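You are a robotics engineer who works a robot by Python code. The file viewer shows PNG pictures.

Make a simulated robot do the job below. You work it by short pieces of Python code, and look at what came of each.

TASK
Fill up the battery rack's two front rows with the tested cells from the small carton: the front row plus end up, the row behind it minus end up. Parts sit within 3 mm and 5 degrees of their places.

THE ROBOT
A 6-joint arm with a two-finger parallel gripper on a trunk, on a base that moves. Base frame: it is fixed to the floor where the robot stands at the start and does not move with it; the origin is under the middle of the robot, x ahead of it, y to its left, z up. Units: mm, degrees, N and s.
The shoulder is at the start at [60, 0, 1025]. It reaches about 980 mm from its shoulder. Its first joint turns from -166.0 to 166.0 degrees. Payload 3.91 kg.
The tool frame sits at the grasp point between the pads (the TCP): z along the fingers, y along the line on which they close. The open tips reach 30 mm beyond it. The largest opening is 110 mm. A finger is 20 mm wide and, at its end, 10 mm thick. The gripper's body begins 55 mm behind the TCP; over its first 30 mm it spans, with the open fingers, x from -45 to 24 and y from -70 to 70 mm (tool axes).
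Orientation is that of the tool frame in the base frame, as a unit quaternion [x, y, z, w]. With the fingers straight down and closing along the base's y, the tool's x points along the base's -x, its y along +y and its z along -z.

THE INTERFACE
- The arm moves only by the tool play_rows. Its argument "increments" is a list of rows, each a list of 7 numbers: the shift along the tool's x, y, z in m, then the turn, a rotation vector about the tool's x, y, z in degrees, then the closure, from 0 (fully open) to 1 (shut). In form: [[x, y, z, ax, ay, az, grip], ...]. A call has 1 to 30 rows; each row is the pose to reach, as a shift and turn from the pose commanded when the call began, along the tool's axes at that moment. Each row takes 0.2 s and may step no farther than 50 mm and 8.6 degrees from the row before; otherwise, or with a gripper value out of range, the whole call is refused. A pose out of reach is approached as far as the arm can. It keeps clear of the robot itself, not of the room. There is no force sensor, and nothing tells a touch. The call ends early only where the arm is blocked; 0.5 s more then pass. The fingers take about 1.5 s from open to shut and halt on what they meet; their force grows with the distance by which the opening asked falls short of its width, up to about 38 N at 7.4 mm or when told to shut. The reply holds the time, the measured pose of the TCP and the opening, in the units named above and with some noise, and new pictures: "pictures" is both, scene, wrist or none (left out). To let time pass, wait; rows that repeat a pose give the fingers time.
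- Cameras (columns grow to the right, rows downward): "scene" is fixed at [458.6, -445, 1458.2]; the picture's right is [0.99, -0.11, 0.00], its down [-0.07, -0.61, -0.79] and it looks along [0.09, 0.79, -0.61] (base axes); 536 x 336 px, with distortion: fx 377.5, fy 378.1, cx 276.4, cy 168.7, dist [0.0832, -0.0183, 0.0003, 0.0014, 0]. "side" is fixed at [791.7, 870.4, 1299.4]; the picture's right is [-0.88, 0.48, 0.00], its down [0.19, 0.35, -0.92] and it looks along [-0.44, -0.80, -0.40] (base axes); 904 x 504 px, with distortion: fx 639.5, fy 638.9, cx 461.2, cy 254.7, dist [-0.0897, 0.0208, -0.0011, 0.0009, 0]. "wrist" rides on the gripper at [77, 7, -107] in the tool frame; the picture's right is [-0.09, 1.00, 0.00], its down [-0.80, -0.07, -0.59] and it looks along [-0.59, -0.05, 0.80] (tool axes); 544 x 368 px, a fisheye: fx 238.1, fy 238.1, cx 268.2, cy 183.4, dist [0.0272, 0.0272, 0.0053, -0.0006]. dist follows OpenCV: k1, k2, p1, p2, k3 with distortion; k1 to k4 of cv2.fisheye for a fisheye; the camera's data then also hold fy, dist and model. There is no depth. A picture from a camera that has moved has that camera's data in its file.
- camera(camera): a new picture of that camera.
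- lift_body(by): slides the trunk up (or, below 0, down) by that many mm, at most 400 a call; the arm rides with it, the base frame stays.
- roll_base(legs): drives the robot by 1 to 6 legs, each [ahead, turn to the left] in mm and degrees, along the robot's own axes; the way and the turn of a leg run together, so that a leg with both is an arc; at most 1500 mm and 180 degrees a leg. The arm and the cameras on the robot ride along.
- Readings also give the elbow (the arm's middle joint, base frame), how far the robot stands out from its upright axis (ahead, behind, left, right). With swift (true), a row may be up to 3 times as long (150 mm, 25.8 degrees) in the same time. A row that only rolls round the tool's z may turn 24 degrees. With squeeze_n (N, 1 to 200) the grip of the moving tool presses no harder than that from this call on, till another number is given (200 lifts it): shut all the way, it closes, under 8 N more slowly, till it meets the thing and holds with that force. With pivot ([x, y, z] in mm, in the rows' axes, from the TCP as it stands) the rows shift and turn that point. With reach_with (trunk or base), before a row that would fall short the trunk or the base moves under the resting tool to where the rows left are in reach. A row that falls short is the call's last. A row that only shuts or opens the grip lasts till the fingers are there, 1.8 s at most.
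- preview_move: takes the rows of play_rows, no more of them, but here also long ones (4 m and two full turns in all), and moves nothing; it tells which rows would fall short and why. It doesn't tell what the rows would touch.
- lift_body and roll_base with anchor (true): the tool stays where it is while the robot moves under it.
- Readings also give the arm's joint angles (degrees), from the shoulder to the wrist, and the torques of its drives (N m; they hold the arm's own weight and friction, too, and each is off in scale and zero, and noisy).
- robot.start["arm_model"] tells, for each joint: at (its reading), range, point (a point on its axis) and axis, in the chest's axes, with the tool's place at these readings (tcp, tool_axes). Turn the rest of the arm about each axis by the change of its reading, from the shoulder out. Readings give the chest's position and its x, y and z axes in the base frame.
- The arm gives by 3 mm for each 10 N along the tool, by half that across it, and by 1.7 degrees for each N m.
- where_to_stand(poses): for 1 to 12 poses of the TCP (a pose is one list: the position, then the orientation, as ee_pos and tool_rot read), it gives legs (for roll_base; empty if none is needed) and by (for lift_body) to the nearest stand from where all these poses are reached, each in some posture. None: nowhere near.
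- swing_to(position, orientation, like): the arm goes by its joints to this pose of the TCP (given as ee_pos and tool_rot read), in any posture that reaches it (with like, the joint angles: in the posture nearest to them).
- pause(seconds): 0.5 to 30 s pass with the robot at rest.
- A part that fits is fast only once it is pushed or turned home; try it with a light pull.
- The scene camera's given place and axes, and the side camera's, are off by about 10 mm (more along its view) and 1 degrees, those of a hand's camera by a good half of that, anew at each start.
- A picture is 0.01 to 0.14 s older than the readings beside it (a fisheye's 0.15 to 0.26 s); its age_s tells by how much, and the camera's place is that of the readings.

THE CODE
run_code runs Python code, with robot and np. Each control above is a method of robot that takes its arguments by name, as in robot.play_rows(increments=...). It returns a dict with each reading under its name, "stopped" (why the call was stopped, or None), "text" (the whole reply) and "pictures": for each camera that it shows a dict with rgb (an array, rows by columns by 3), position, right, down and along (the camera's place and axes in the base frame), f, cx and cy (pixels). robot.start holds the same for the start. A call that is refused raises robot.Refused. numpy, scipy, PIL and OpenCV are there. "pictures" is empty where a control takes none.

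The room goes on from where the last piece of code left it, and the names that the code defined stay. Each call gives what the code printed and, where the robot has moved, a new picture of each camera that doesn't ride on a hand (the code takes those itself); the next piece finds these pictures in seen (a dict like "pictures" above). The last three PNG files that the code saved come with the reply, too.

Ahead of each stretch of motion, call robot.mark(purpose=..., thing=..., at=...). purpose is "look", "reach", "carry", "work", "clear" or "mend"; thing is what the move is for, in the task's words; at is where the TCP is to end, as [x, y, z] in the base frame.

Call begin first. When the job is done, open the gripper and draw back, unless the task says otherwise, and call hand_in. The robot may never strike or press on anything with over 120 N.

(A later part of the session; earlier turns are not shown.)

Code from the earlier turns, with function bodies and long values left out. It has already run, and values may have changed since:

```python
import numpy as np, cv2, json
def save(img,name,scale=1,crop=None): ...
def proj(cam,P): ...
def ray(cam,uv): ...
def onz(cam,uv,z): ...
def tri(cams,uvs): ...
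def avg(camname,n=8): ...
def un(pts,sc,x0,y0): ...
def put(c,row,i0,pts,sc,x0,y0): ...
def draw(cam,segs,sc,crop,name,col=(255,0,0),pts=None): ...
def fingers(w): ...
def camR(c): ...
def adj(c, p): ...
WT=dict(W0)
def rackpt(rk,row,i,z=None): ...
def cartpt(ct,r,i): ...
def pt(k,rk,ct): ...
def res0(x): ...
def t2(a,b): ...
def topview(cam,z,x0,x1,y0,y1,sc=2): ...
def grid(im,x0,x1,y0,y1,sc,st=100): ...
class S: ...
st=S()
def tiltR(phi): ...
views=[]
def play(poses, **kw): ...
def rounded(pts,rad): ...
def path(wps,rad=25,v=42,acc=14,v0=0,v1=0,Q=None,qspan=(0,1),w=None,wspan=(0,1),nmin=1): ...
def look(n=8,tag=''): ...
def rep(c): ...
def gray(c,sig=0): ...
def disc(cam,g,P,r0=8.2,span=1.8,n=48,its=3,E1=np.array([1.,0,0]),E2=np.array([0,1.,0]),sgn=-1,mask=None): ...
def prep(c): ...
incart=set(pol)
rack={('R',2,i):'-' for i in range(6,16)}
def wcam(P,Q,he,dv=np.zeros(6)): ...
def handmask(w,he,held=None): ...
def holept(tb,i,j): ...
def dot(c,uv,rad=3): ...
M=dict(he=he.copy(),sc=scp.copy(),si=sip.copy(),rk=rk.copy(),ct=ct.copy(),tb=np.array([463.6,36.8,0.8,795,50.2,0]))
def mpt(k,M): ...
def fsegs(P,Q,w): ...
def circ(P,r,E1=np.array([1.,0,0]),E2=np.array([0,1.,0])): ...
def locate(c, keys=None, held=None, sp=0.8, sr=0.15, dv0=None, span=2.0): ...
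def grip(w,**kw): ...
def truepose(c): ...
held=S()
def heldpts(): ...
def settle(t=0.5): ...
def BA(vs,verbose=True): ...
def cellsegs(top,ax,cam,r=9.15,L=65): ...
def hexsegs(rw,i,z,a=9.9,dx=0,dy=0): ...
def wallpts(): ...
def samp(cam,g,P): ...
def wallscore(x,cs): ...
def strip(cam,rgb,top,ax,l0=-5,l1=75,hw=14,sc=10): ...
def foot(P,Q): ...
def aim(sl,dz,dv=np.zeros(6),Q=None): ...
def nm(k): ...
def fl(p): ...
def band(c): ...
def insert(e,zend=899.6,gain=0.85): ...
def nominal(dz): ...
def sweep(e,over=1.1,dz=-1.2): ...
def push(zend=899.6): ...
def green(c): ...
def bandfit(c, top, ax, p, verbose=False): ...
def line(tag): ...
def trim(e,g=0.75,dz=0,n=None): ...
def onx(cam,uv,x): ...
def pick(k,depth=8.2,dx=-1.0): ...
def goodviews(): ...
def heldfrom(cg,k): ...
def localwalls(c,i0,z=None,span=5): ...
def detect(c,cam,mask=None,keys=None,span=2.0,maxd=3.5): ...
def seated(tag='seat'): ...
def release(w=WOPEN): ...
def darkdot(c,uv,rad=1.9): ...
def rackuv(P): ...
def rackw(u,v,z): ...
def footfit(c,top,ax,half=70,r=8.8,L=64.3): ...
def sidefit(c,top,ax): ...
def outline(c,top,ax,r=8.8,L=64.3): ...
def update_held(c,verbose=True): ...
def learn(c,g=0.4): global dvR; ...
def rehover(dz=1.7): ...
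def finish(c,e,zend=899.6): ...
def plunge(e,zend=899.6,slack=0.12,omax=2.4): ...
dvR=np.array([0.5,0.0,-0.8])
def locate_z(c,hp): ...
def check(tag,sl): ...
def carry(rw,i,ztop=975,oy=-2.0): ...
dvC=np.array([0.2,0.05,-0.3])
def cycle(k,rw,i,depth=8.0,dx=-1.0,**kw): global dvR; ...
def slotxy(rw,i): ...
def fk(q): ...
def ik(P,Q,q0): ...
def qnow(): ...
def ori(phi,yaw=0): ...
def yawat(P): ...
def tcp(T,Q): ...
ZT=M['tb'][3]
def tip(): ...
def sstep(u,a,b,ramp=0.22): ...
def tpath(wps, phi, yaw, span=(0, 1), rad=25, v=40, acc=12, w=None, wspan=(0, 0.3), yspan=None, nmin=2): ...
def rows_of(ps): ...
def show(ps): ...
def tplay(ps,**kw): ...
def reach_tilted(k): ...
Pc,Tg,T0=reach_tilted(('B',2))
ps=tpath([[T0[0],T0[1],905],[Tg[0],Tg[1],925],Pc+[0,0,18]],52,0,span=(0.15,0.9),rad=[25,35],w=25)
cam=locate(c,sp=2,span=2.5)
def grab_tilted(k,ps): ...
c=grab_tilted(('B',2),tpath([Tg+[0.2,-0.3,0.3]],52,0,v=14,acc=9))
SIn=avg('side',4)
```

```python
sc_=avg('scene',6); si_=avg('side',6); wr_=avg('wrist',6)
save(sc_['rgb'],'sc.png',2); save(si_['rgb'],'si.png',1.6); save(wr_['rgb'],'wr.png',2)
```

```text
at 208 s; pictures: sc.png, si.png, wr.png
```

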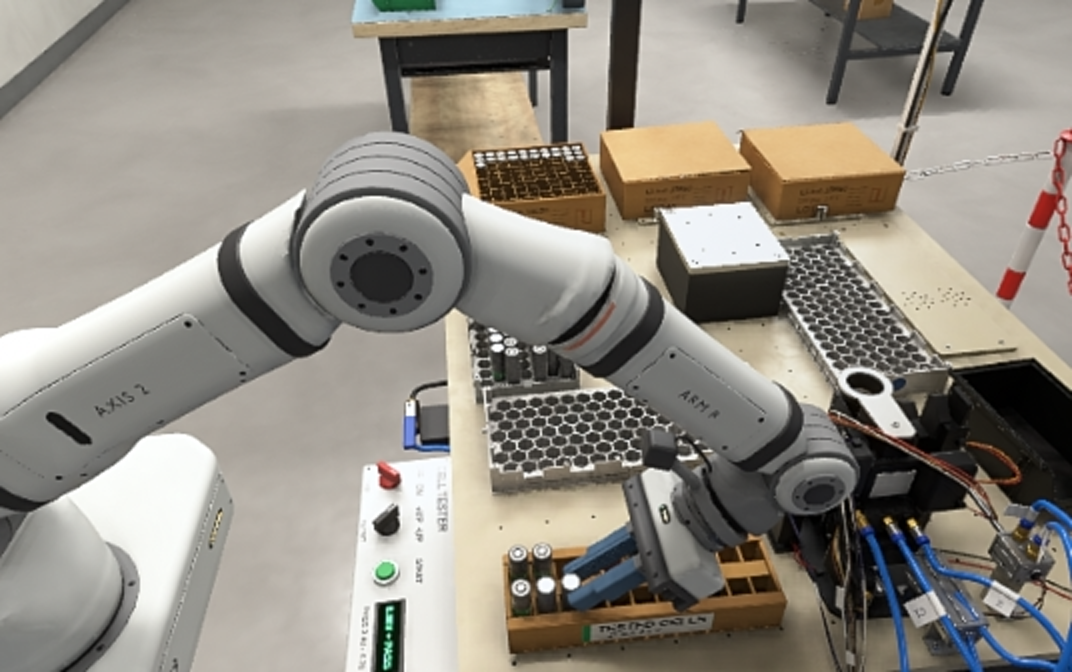

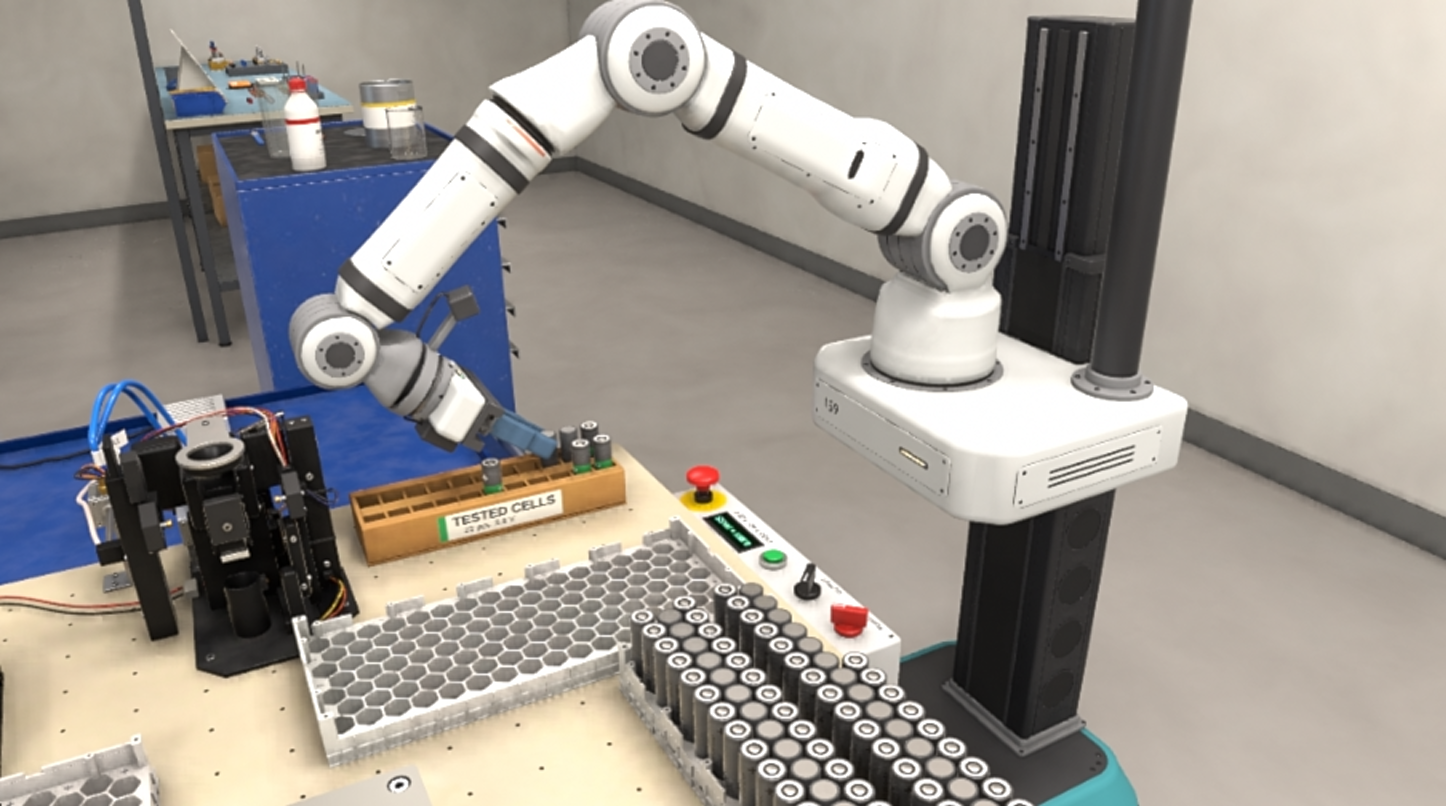

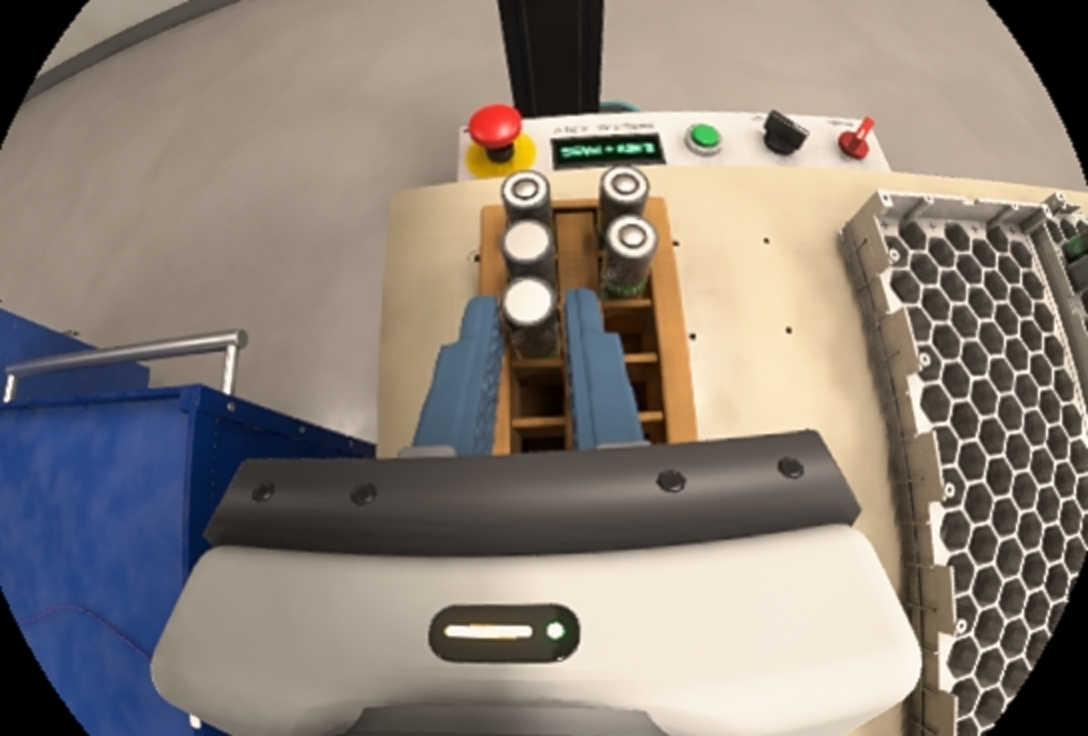

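```python
t=adj(WT,M['he'])
# body plate corners seen in the wrist picture
for name,uv in dict(front_l=(243,461),front_r=(817,431),back_l=(205,540),back_r=(860,515),white_l=(152,672),white_r=(921,660)).items():
    u=un([uv],2,0,0); r=ray(t,u)[0]
    print(name,[ (t['position']+r*(z-t['position'][2])/r[2]).round(1) for z in (-55,-65,-80)])
c=views[-1]; cam=c['cam']
# foot of the empty rack's near wall, and carton wall
for uv in [(843,235),(868,330),(893,450),(912,570)]: print('rack foot',onz(cam,un([uv],2,0,0),ZT).round(1))
for uv in [(665,198),(697,440)]: print('carton top edge',onz(cam,un([uv],2,0,0),837.5).round(1))
sic=adj(si_,M['si']); scc=adj(sc_,M['sc'])
for uv in [(493,492),(600,478)]: print('rack foot (scene)',onz(scc,un([uv],2,0,0),ZT).round(1))
for uv in [(368,565),(626,502)]: print('carton foot (side)',onz(sic,un([uv],1.6,0,0),ZT).round(1))
save(si_['rgb'],'si_z.png',6,(190,170,400,330)); save(sc_['rgb'],'sc_z.png',6,(230,190,420,336))
```

```text
front_l [array([ 21.1, -56.9, -55. ]), array([ 31.6, -45.4, -65. ]), array([ 47.5, -28. , -80. ])]
front_r [array([ 21.3,  56.2, -55. ]), array([ 31.8,  48.1, -65. ]), array([ 47.6,  35.9, -80. ])]
back_l [array([-10.8, -89.9, -55. ]), array([  5.3, -72.6, -65. ]), array([ 29.4, -46.6, -80. ])]
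back_r [array([-10.1,  79.5, -55. ]), array([  5.9,  67.3, -65. ]), array([ 29.8,  49. , -80. ])]
white_l [array([-191.9, -274.3,  -55. ]), array([-144.3, -224.9,  -65. ]), array([ -72.8, -150.8,  -80. ])]
white_r [array([-178.8,  202.5,  -55. ]), array([-133.4,  168.9,  -65. ]), array([-65.4, 118.5, -80. ])]
rack foot [[457.3 136.5 800.1]]
rack foot [[513.1 135.2 800.1]]
rack foot [[574.9 135.9 800.1]]
rack foot [[634.2 139.5 800.1]]
carton top edge [[459.9  25.9 837.5]]
carton top edge [[563.4  23.6 837.5]]
rack foot (scene) [[456.1 136.4 800.1]]
rack foot (scene) [[578.1 140.5 800.1]]
carton foot (side) [[713.8  17.1 800.1]]
carton foot (side) [[458.7  20.1 800.1]]
at 208 s; pictures: si_z.png, sc_z.png
```

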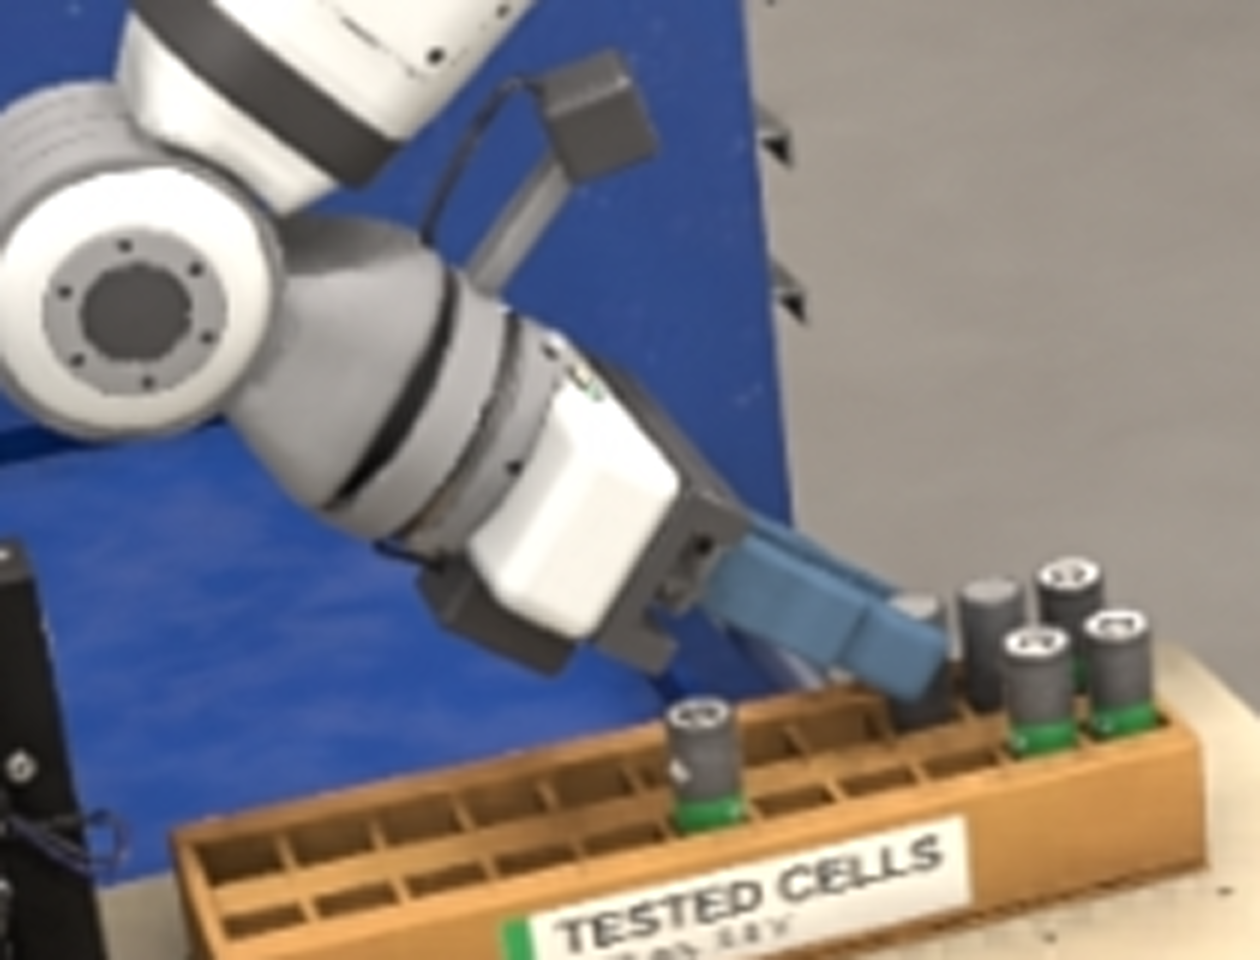

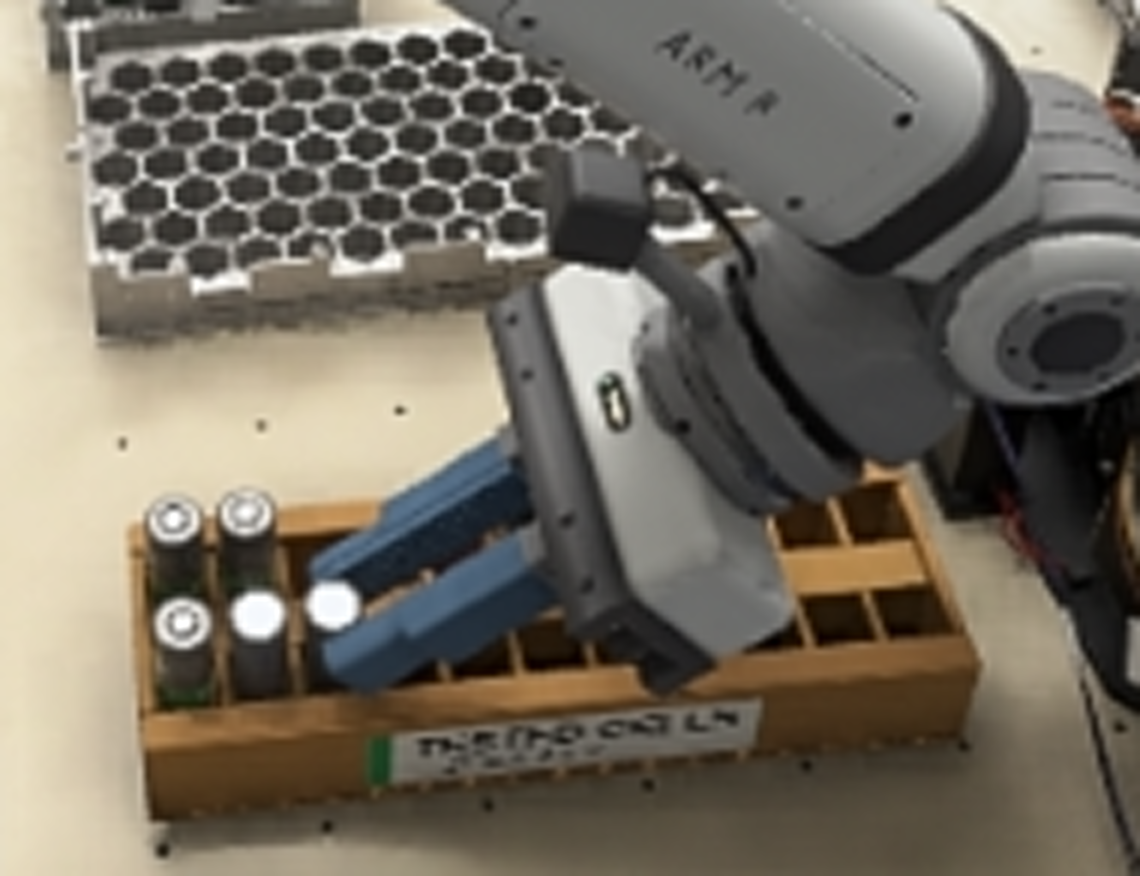

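```python
T0=tip(); print(T0)
TL=np.array([522,84,810.6])
ps=tpath([[T0[0],T0[1],925],[TL[0],TL[1],925],TL],-38,'plane',span=(0.2,0.9),yspan=(0.2,0.55),rad=[22,45],v=30,acc=8)
print(len(ps)); show(ps)
def clear_report(ps,hp=None):
    # smallest distances from hand parts and the held cell to the carton's cells / walls
    pts=[(x,y,z) for x in (-21.5,21.5) for y in np.linspace(-58,58,30) for z in (-55,-70)]+[(x,y,-55) for x in np.linspace(-21,21,9) for y in (-58,58)]
    out=[]
    for p in ps:
        w=max(p[2],18)
        fg=[(x,sg*(w/2+y),z) for sg in(-1,1) for x in(-10,0,10) for z,ys in [(30,(0,10)),(20,(0,10)),(8,(0,17)),(-10,(0,17)),(-30,(0,17))] for y in ys]
        X=p[0]+p[1].apply(np.array(pts+fg,float)); res=[]
        for Y in [X]+([p[0]+p[1].apply(hp)] if hp is not None else []):
            d=1e3
            for k in incart:
                C=mpt(k,M); d=min(d,np.hypot(np.maximum(np.linalg.norm(Y[:,:2]-C[:2],axis=1)-9.1,0),np.maximum(Y[:,2]-C[2],0)).min())
            box=lambda lo,hi:np.linalg.norm(np.maximum(np.maximum(np.array(lo)-Y,Y-np.array(hi)),0),axis=1).min()
            res+=[d,box([458,-55,800],[715,26,837.5]),box([452,131,800],[760,280,840]),Y[:,2].min()-ZT]
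        out.append(res)
    return np.array(out).round(1)
print(clear_report(ps,heldpts()))
```

```text
[518.997 -33.465 856.521]
21
[519. -33. 859.] 52 0.0 q [ 3. 55. 78. -2. 99. -2.]
[519. -33. 863.] 52 0.0 q [  3.  54.  78.  -2. 100.  -2.]
[519. -33. 871.] 52 0.0 q [  3.  53.  78.  -2. 100.  -2.]
[519. -33. 882.] 52 0.0 q [  3.  52.  78.  -2. 101.  -2.]
[519. -33. 896.] 51 -0.1 q [  3.  51.  79.  -2. 102.  -2.]
[519. -32. 912.] 48 -0.7 q [  3.  48.  81.  -2. 100.  -2.]
[519. -20. 924.] 42 -0.9 q [ 2. 43. 84. -1. 95. -1.]
[520.  -2. 925.] 35 -0.1 q [ 0. 39. 89. -0. 87. -0.]
[520.  17. 925.] 27 1.4 q [-2. 34. 95.  0. 78.  0.]
[521.  35. 925.] 19 3.7 q [ -4.  30. 100.   0.  70.   0.]
[521.  53. 924.] 11 6.4 q [ -6.  26. 105.   0.  60.   0.]
[522.  69. 917.] 3 8.5 q [ -8.  23. 111.  -0.  50.  -0.]
[522.  80. 902.] -4 9.8 q [-10.  21. 117.   0.  38.  -0.]
[522.  84. 885.] -12 10.2 q [-10.  20. 124.   0.  24.  -0.]
[522.  84. 866.] -20 10.2 q [-10.  20. 130.   0.  10.  -0.]
[522.  84. 850.] -28 10.2 q [-10.  21. 136.  -0.  -5.   0.]
[522.  84. 836.] -34 10.2 q [-10.  24. 139.  -0. -17.   0.]
[522.  84. 825.] -37 10.2 q [-10.  26. 141.  -0. -25.   0.]
[522.  84. 818.] -38 10.2 q [-10.  28. 142.  -0. -28.   0.]
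[522.  84. 813.] -38 10.2 q [-10.  29. 142.  -0. -29.   0.]
[522.  84. 811.] -38 10.2 q [-10.  29. 141.  -0. -29.   0.]
every row is in reach
[[  9.4  13.1 119.3  50.5   3.7   0.  155.9   6.4]
 [  9.9  18.  121.6  55.4   3.7   0.  155.9  11.3]
 [ 14.4  25.9 125.6  63.2   3.7   0.  155.9  19.1]
 [ 20.4  36.6 131.6  74.    3.7   0.  155.9  29.9]
 [ 28.8  50.4 141.   87.8   4.1   6.1 155.9  43.5]
 [ 42.4  67.3 155.1 104.6   7.3  22.2 156.   59.5]
 [ 53.6  79.8 152.7 117.2  15.4  33.7 145.8  71. ]
 [ 56.   81.8 138.5 119.2  20.5  34.9 128.8  72.3]
 [ 57.6  83.  124.6 120.3  29.7  36.2 111.7  73.6]
 [ 60.1  84.2 112.  121.6  37.5  39.3  95.   75.8]
 [ 62.9  84.7 100.3 121.6  48.5  47.8  78.7  77.7]
 [ 63.6  82.7  86.5 115.9  61.2  57.   62.2  74.6]
 [ 60.6  72.4  70.  101.4  69.   61.2  46.9  65.1]
 [ 56.   58.5  52.1  82.3  64.   60.4  36.3  52.9]
 [ 47.5  45.4  37.8  62.8  61.1  54.5  31.1  40.9]
 [ 43.3  38.5  29.9  45.   61.   47.5  29.5  30.7]
 [ 27.4  30.9  26.6  30.4  60.9  45.7  29.3  22.1]
 [ 13.5  28.6  23.9  19.2  60.9  45.7  29.3  14.4]
 [  6.9  27.2  22.4  11.2  60.9  45.7  29.3   7.5]
 [  4.6  26.6  22.4   6.3  60.9  45.7  29.3   2.6]
 [  4.2  26.6  22.4   4.3  60.9  45.7  29.3   0.6]]
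at 208 s; pictures: scene, side
```

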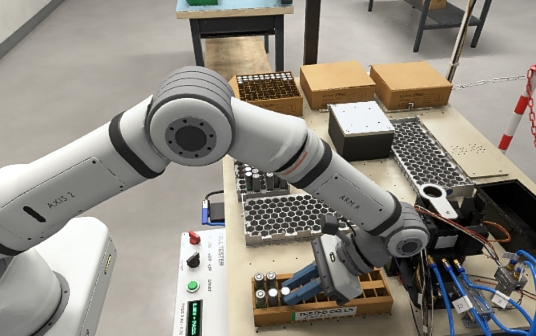

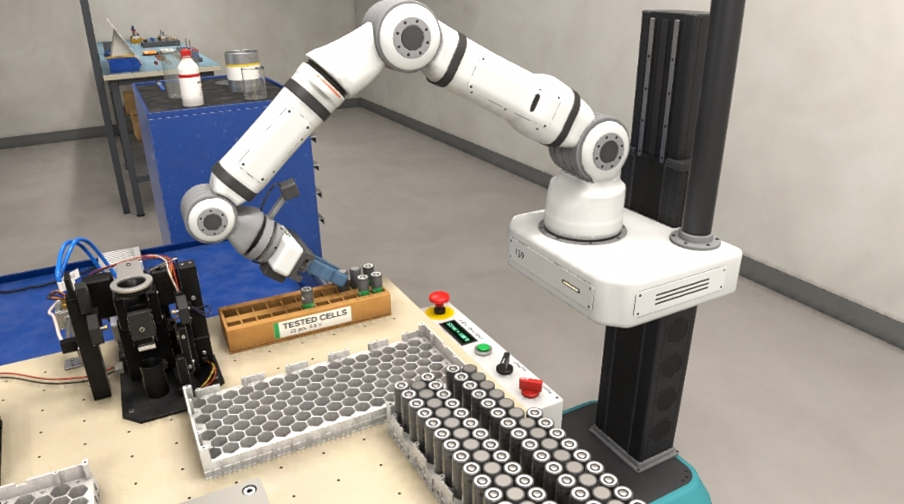

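```python
TL=np.array([520,88,810.6])
ps=tpath([[T0[0],T0[1],920],[TL[0],TL[1],920],TL],-38,'plane',span=(0.22,0.9),yspan=(0.2,0.55),rad=[22,45],v=32,acc=9)
print(len(ps)); print(clear_report(ps,heldpts()))
sv=(st.P.copy(),st.R,st.w,st.phi,st.yaw)
st.P,st.R,st.w,st.phi,st.yaw=ps[-1][0],ps[-1][1],27,ps[-1][3],ps[-1][4]
yw=np.radians(st.yaw); TG=TL+40.5*np.array([np.cos(yw),np.sin(yw),0])+[0,0,-1]
p2=tpath([TG],40,st.yaw,span=(0,1)); print(len(p2)); print(clear_report(p2))
st.P,st.R,st.w,st.phi,st.yaw=sv
print(robot.preview_move(increments=rows_of(ps))['text'])
```

```text
22
[[  9.4  12.9 119.2  50.3   3.7   0.  155.9   6.2]
 [  9.7  17.3 121.3  54.6   3.7   0.  155.9  10.5]
 [ 13.1  24.2 124.7  61.5   3.7   0.  155.9  17.4]
 [ 18.5  33.6 129.9  71.    3.7   0.  155.9  26.9]
 [ 25.7  45.7 137.3  83.1   3.8   1.6 155.9  38.9]
 [ 36.5  60.4 148.2  97.8   5.1  15.9 155.7  53.3]
 [ 47.3  73.4 152.  110.7  10.4  27.9 147.2  65.3]
 [ 50.1  76.  138.6 113.4  15.4  29.6 131.2  67. ]
 [ 51.5  77.1 125.  114.5  22.   30.2 114.7  67.5]
 [ 53.6  78.3 112.3 115.7  34.8  31.8  98.4  69.1]
 [ 57.7  79.5 100.9 116.8  43.6  38.5  82.4  71.5]
 [ 60.8  80.3  89.5 115.4  56.   49.5  66.7  72. ]
 [ 62.1  77.5  75.8 107.8  68.2  58.9  51.1  67.3]
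 [ 60.3  67.4  59.8  92.4  68.9  63.1  37.6  57.4]
 [ 56.3  55.4  43.1  74.1  65.7  62.   29.1  46.1]
 [ 48.8  45.6  30.7  56.   64.5  54.8  25.7  35.3]
 [ 42.   39.6  24.8  40.2  64.5  50.3  25.   26.9]
 [ 24.8  33.6  22.1  27.3  64.4  49.6  24.9  19.6]
 [ 13.9  32.5  19.8  17.4  64.4  49.6  24.9  12.9]
 [  9.8  30.7  18.5  10.4  64.4  49.6  24.9   6.7]
 [  8.1  28.6  18.5   6.1  64.4  49.6  24.9   2.3]
 [  7.9  26.8  18.5   4.3  64.4  49.6  24.9   0.6]]
13
[[ 7.7 26.2 13.9  4.5]
 [ 7.9 26.9 13.3  5. ]
 [13.5 28.3 12.3  6. ]
 [20.4 30.4 11.1  7.1]
 [27.3 31.7  9.7  8.3]
 [38.  33.2  8.1  9.5]
 [39.4 34.9  6.5  9.1]
 [38.5 36.4  5.   7.6]
 [38.9 37.8  3.8  6.2]
 [40.3 39.   1.2  4.9]
 [42.3 38.7  0.1  3.8]
 [44.2 35.8  0.   3.2]
 [45.  34.9  0.   3. ]]
every row is in reach
at 208 s; pictures: scene, side
```

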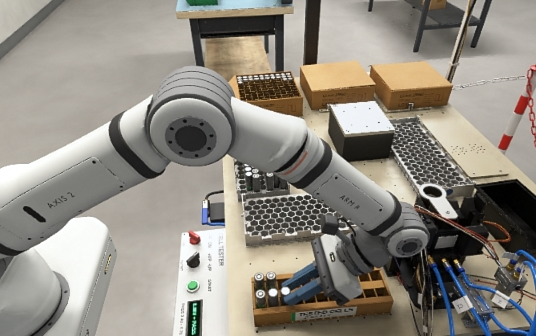

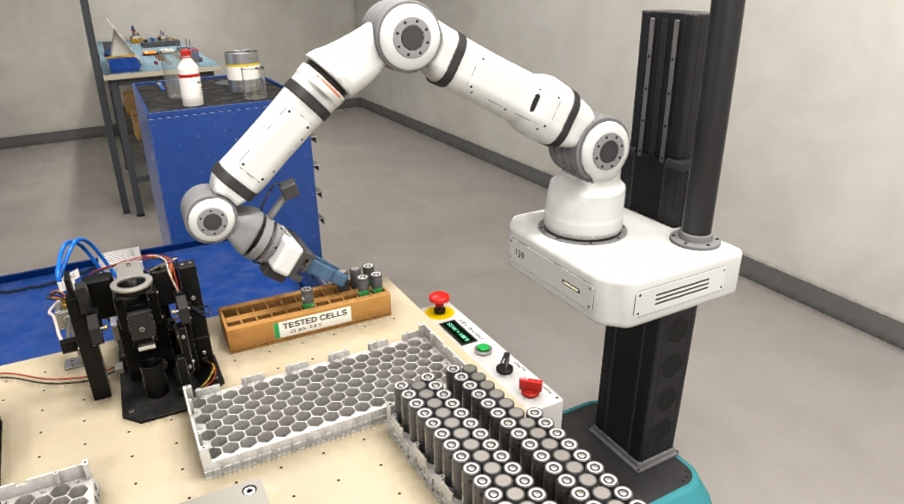

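```python
segs=[]
cam=views[-1]['cam']; cam2=dict(cam); cam2['rgb']=wr_['rgb']
for cm,crop,name,s in ((scc,(235,215,360,262),'a.png',10),(cam2,(400,85,500,345),'b.png',4),(sic,(170,310,450,410),'c.png',5)):
    im=draw(cm,[[(452,131,836),(760,137,836)],[(452,136,ZT),(760,142,ZT)]],s,crop,name)
```

```text
at 208 s; pictures: a.png, b.png, c.png
```

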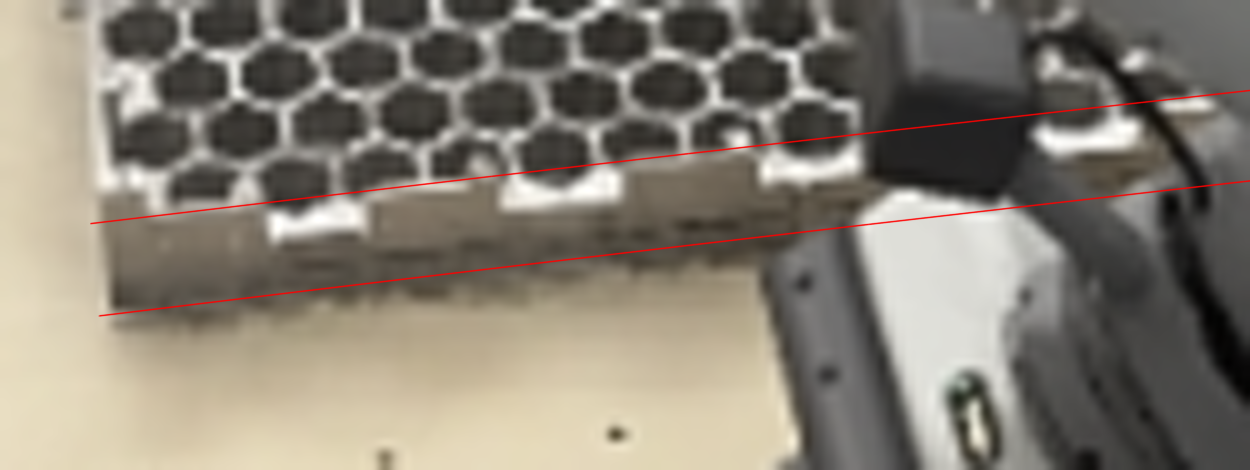

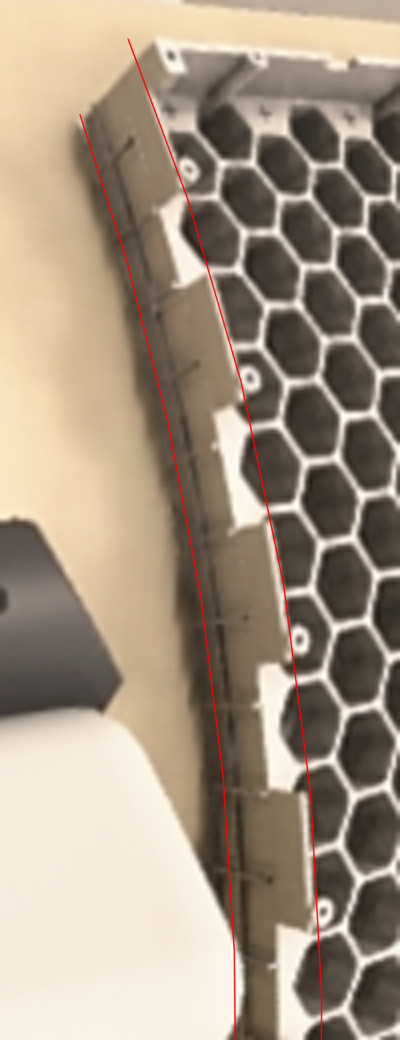

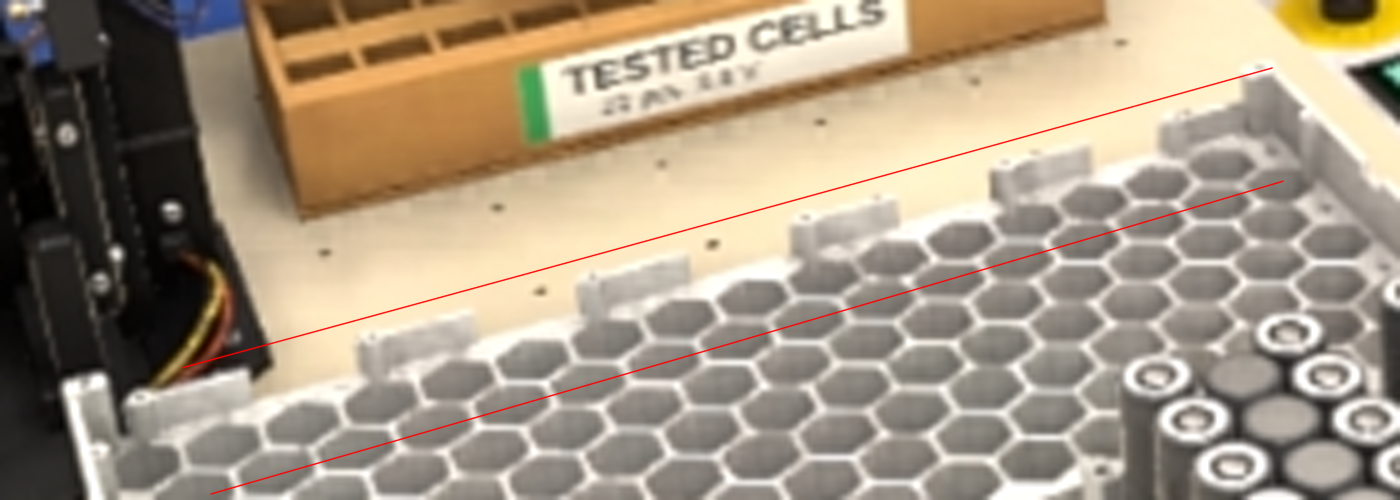

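```python
TL=np.array([520,87,810.7])
def laypath(T0,zt=920): return tpath([[T0[0],T0[1],zt],[TL[0],TL[1],zt],TL],-38,'plane',span=(0.22,0.9),yspan=(0.2,0.55),rad=[22,45],v=32,acc=9)
ps=laypath(tip())
robot.mark(purpose='carry',thing='tested cell (minus end up), laid on the table to turn it over',at=fl(ps[-1][0]))
r=tplay(ps); print(r['text'])
wr_=look(tag='lay2'); si_=avg('side',6); sc_=avg('scene',6); sic=adj(si_,M['si']); scc=adj(sc_,M['sc'])
top=st.P+st.R.apply(held.top); ax=st.R.apply(held.ax); print(top,ax)
draw(sic,cellsegs(top,ax,sic),8,(270,280,420,370),'a.png'); draw(scc,cellsegs(top,ax,scc),10,(220,210,320,290),'b.png')
save(wr_['rgb'],'wr.png',2)
```

```text
clock: 212.5
ee_pos: [502.5, 84.0, 833.5]
tool_rot: [-0.088, 0.942, 0.032, 0.321]
gripper_width: 16.5
joint angles: [-10.7, 29.3, 0.0, 141.6, -0.3, -28.7, 0.3]
joint torques: [1.97, -16.54, 0.36, -2.4, -0.05, -0.64, -0.07]
elbow: [283.8, 40.7, 1353.7]
joints allow a turn about the tool's z of: [170.0, -170.0]
trunk travel left (down, up): [-450.0, 160.0]
robot x, y, heading: [-2.0, -1.6, 0.0]
stands out: [531.0, 260.0, 263.0, 263.0]
chest position: [0.0, 1.0, 1025.1]
chest axes: [[1.0, 0.0, -0.0001], [0.0, 1.0, -0.0001], [0.0001, 0.0001, 1.0]]
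[507.372  83.776 810.145] [ 0.982  0.187 -0.001]
at 213 s; pictures: scene, side, a.png, b.png, wr.png
```

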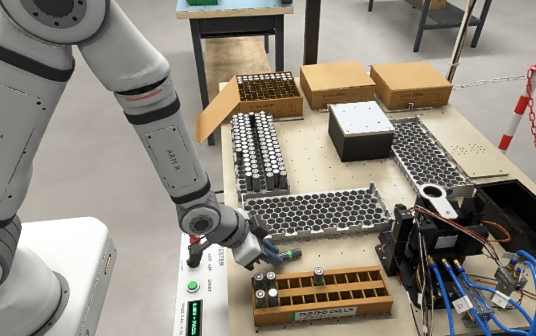

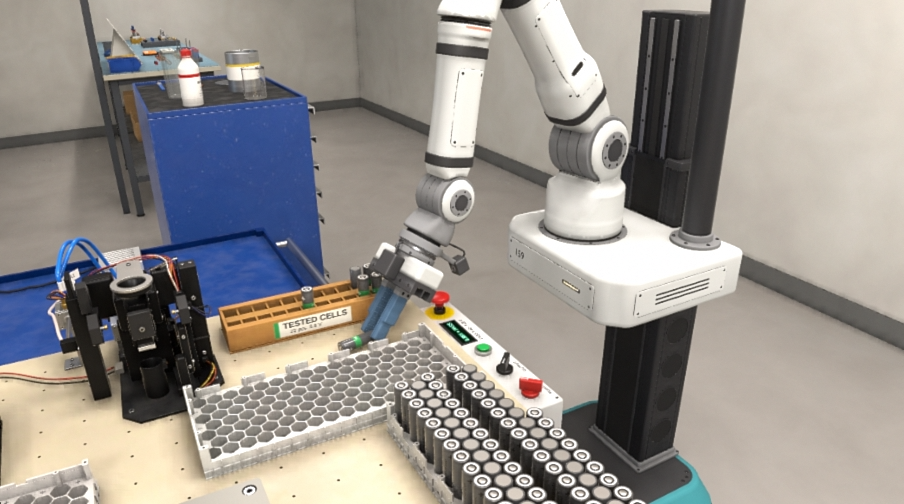

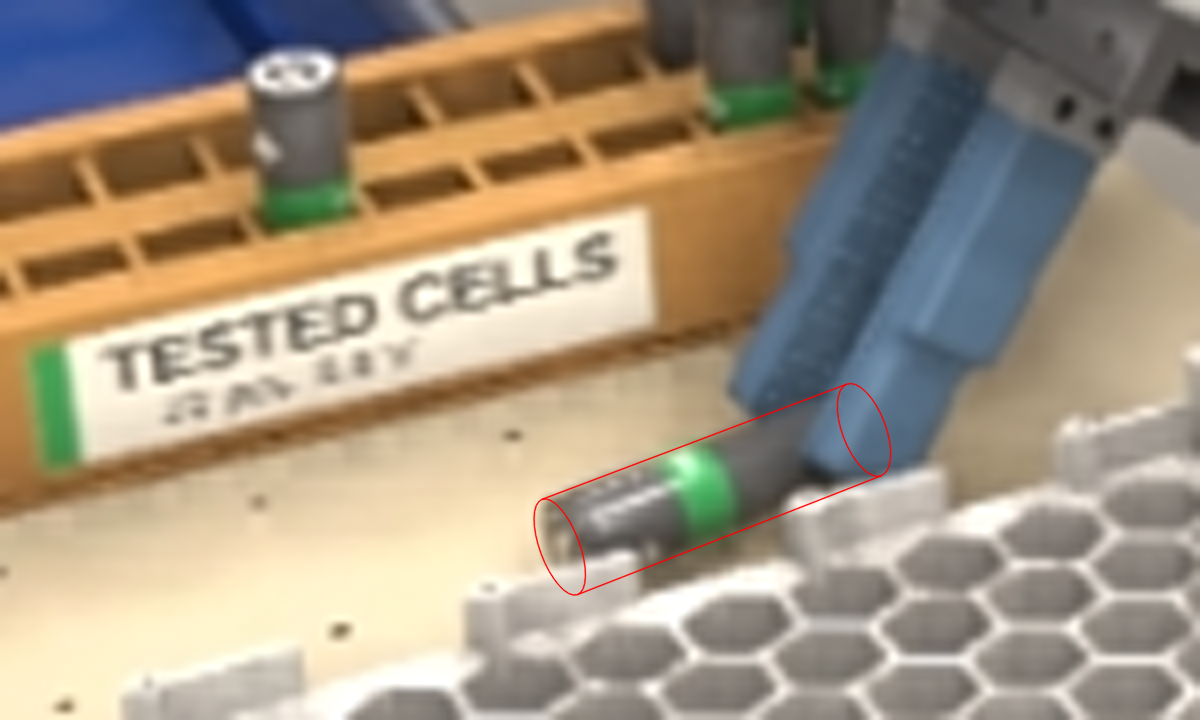

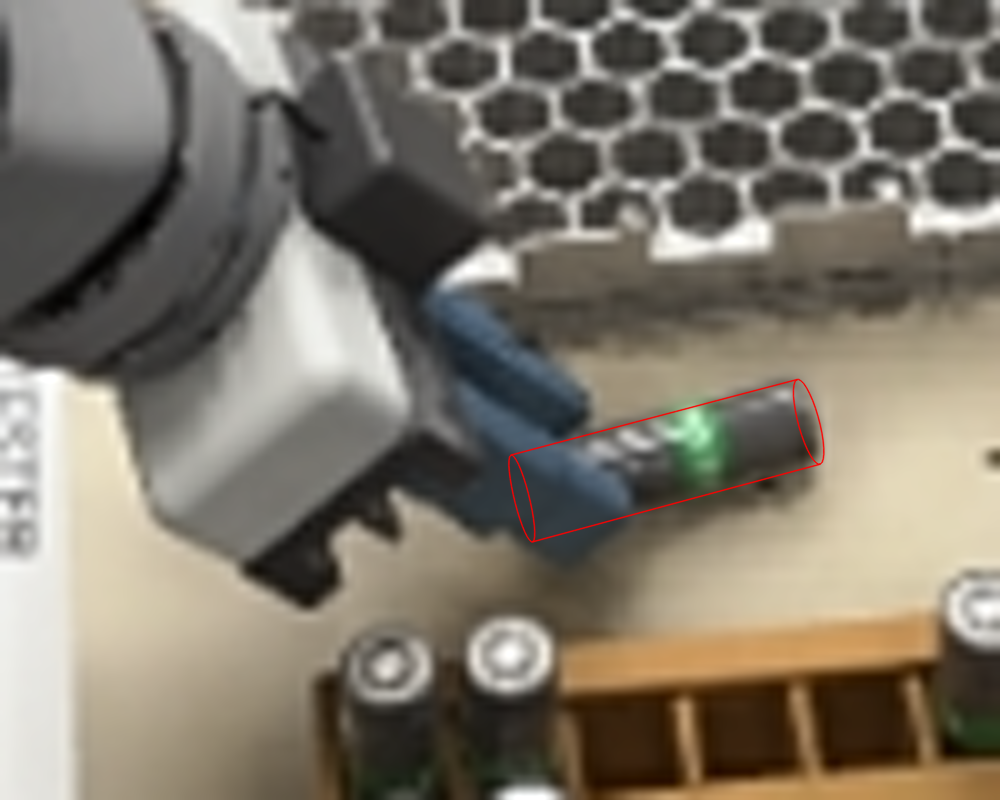

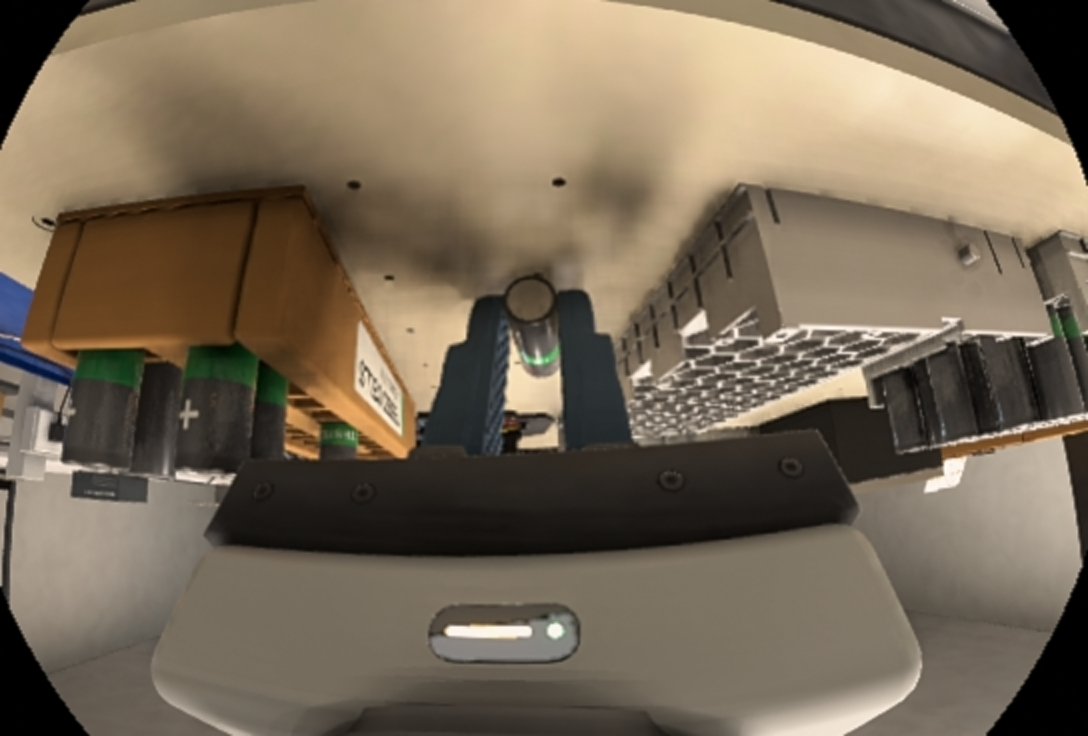

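```python
def regrasp_path():
    top=st.P+st.R.apply(held.top); yw=np.radians(st.yaw); a=np.array([np.cos(yw),np.sin(yw),0]); T=tip()
    plus=T+a*((top-T)@a+65); plus[2]=ZT+9.05; TG=plus-12.3*a+[0,0,0.1]
    w0=st.w; st.w=27; p2=tpath([TG],40,st.yaw,span=(0,1)); st.w=w0
    return plus,a,[(st.P.copy(),st.R,27,st.phi,st.yaw)]+p2
plus,a_,p2=regrasp_path(); print(plus)
robot.mark(purpose='reach',thing='tested cell lying on the table, at its plus end',at=fl(p2[-1][0]))
r=tplay(p2); print(r['text'])
wr_=look(tag='regr2'); si_=avg('side',6); sc_=avg('scene',6); sic=adj(si_,M['si']); scc=adj(sc_,M['sc'])
draw(sic,cellsegs(plus,-a_,sic),8,(270,280,420,370),'a.png')
cam=locate(wr_); draw(cam,cellsegs(plus,-a_,cam),4,(130,20,410,240),'wr.png')
```

```text
[571.098  96.607 809.18 ]
clock: 216.1
ee_pos: [579.7, 98.8, 832.1]
tool_rot: [-0.087, 0.935, -0.03, -0.341]
gripper_width: 26.9
joint angles: [-10.7, 57.7, 0.0, 74.1, 0.1, 88.1, -0.1]
joint torques: [1.57, -27.2, 0.29, -5.62, 0.07, 0.67, -0.14]
elbow: [414.4, 66.9, 1205.6]
joints allow a turn about the tool's z of: [170.0, -170.0]
trunk travel left (down, up): [-450.0, 160.0]
robot x, y, heading: [-2.0, -1.6, 0.0]
stands out: [769.0, 260.0, 263.0, 263.0]
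chest position: [0.3, 0.9, 1025.0]
chest axes: [[1.0, 0.0, -0.0004], [0.0, 1.0, 0.0], [0.0004, 0.0, 1.0]]
regr2 dv [-0.05  0.42 -0.73 -0.07 -0.24 -0.02] n 8 rms 0.11 ee-cmd [ 1.7  0.9 -0.2] w 26.9
at 216 s; pictures: scene, side, a.png, wr.png
```

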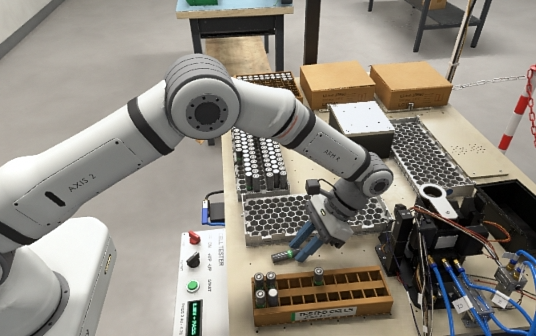

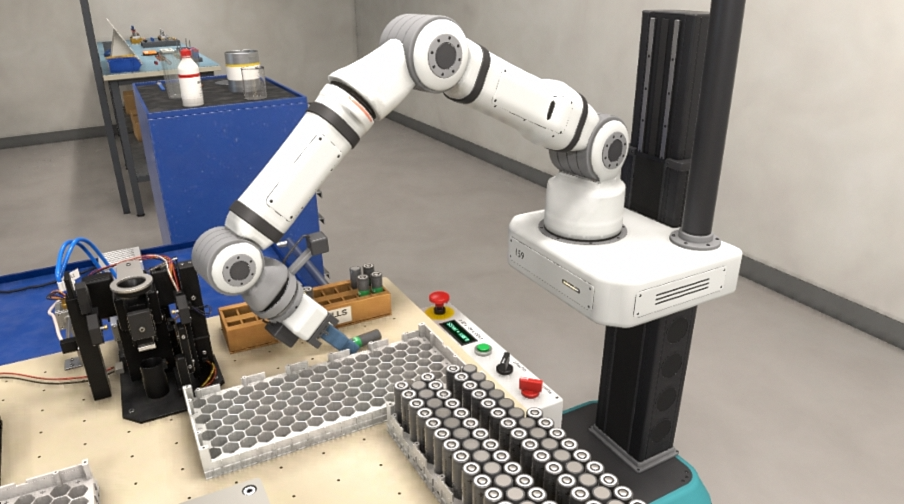

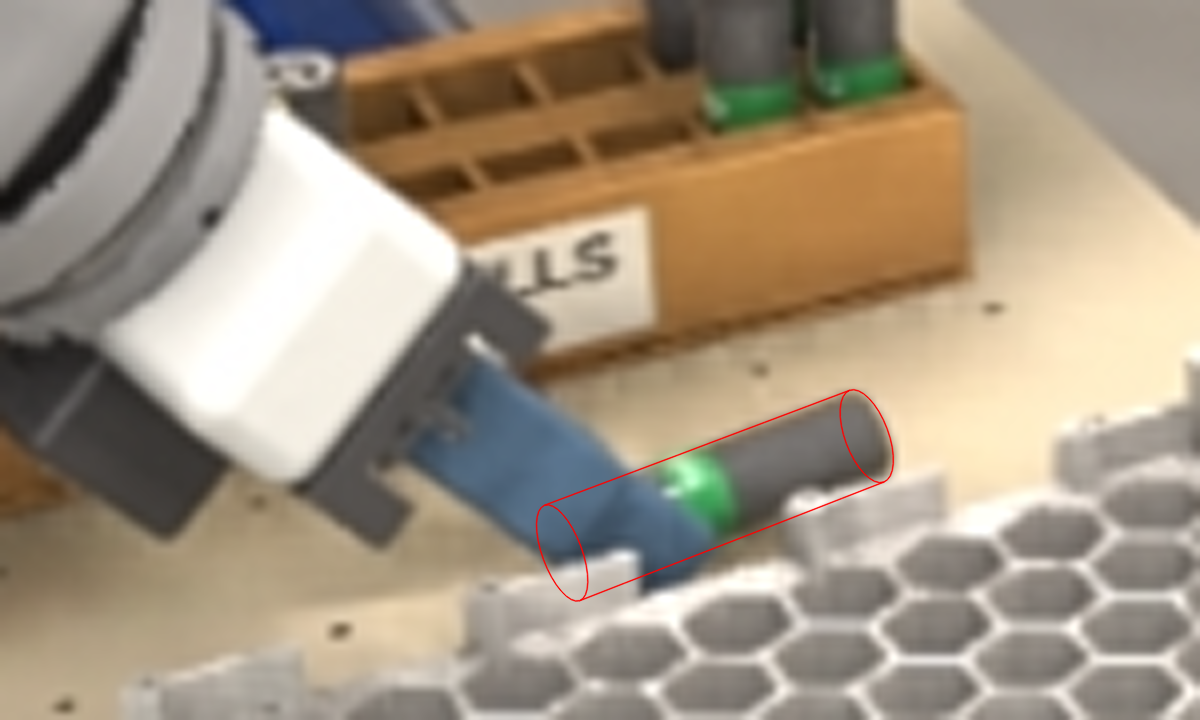

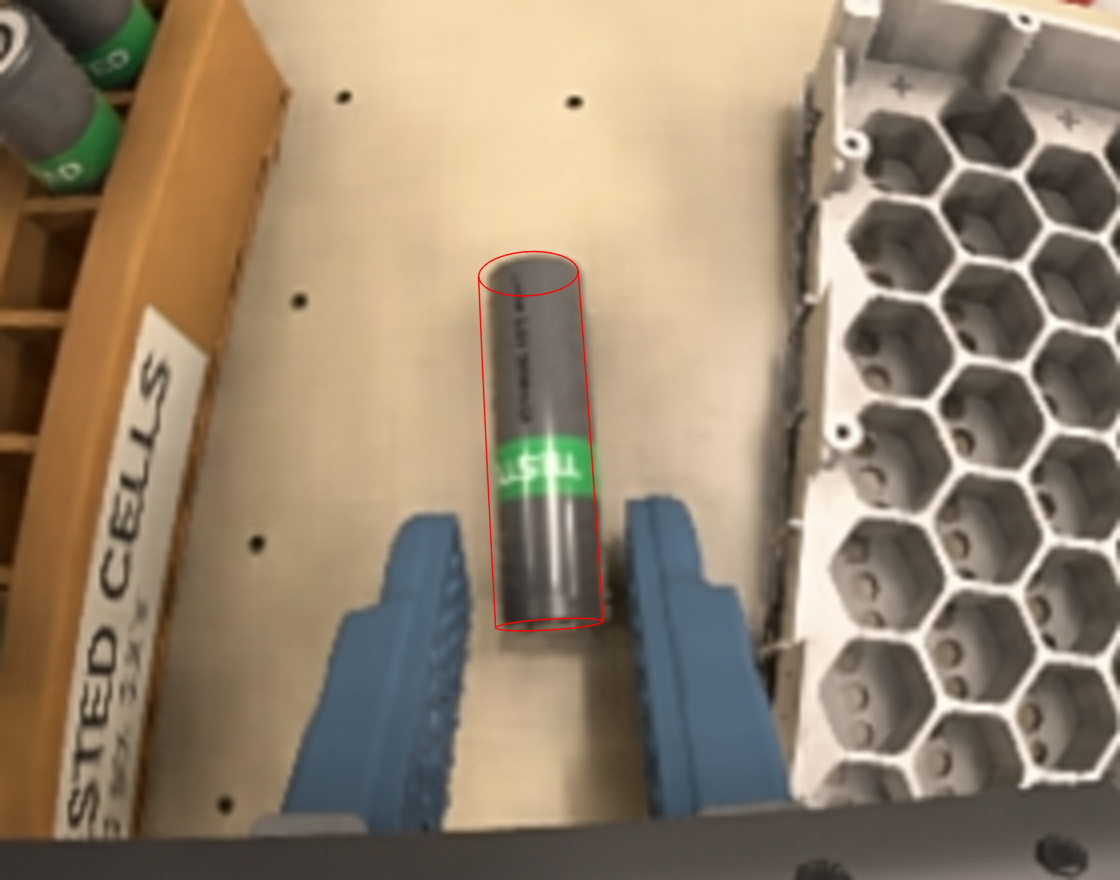

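```python
r=grip(9); print(r['text'])
g2=look(tag='grip2b'); si_=avg('side',8); sc_=avg('scene',8); sic=adj(si_,M['si']); scc=adj(sc_,M['sc'])
cam=locate(g2); draw(cam,cellsegs(plus,-a_,cam),6,(200,60,340,200),'wr.png'); draw(scc,cellsegs(plus,-a_,scc),12,(255,225,325,280),'b.png')
```

```text
clock: 216.8
ee_pos: [578.6, 98.9, 833.8]
tool_rot: [-0.087, 0.935, -0.03, -0.341]
gripper_width: 16.9
joint angles: [-10.7, 57.7, 0.0, 74.1, 0.1, 88.2, -0.1]
joint torques: [1.4, -25.52, 0.33, -5.92, 0.0, 0.42, -0.11]
elbow: [414.4, 66.9, 1205.6]
joints allow a turn about the tool's z of: [170.0, -170.0]
trunk travel left (down, up): [-450.0, 160.0]
robot x, y, heading: [-2.0, -1.6, 0.0]
stands out: [769.0, 260.0, 263.0, 263.0]
chest position: [0.0, 0.9, 1025.1]
chest axes: [[1.0, 0.0, -0.0001], [0.0, 1.0, 0.0], [0.0001, 0.0, 1.0]]
grip2b dv [-0.27  0.61 -0.43  0.06 -0.04  0.01] n 8 rms 0.09 ee-cmd [0.6 1.  1.5] w 16.9
at 217 s; pictures: scene, side, wr.png, b.png
```

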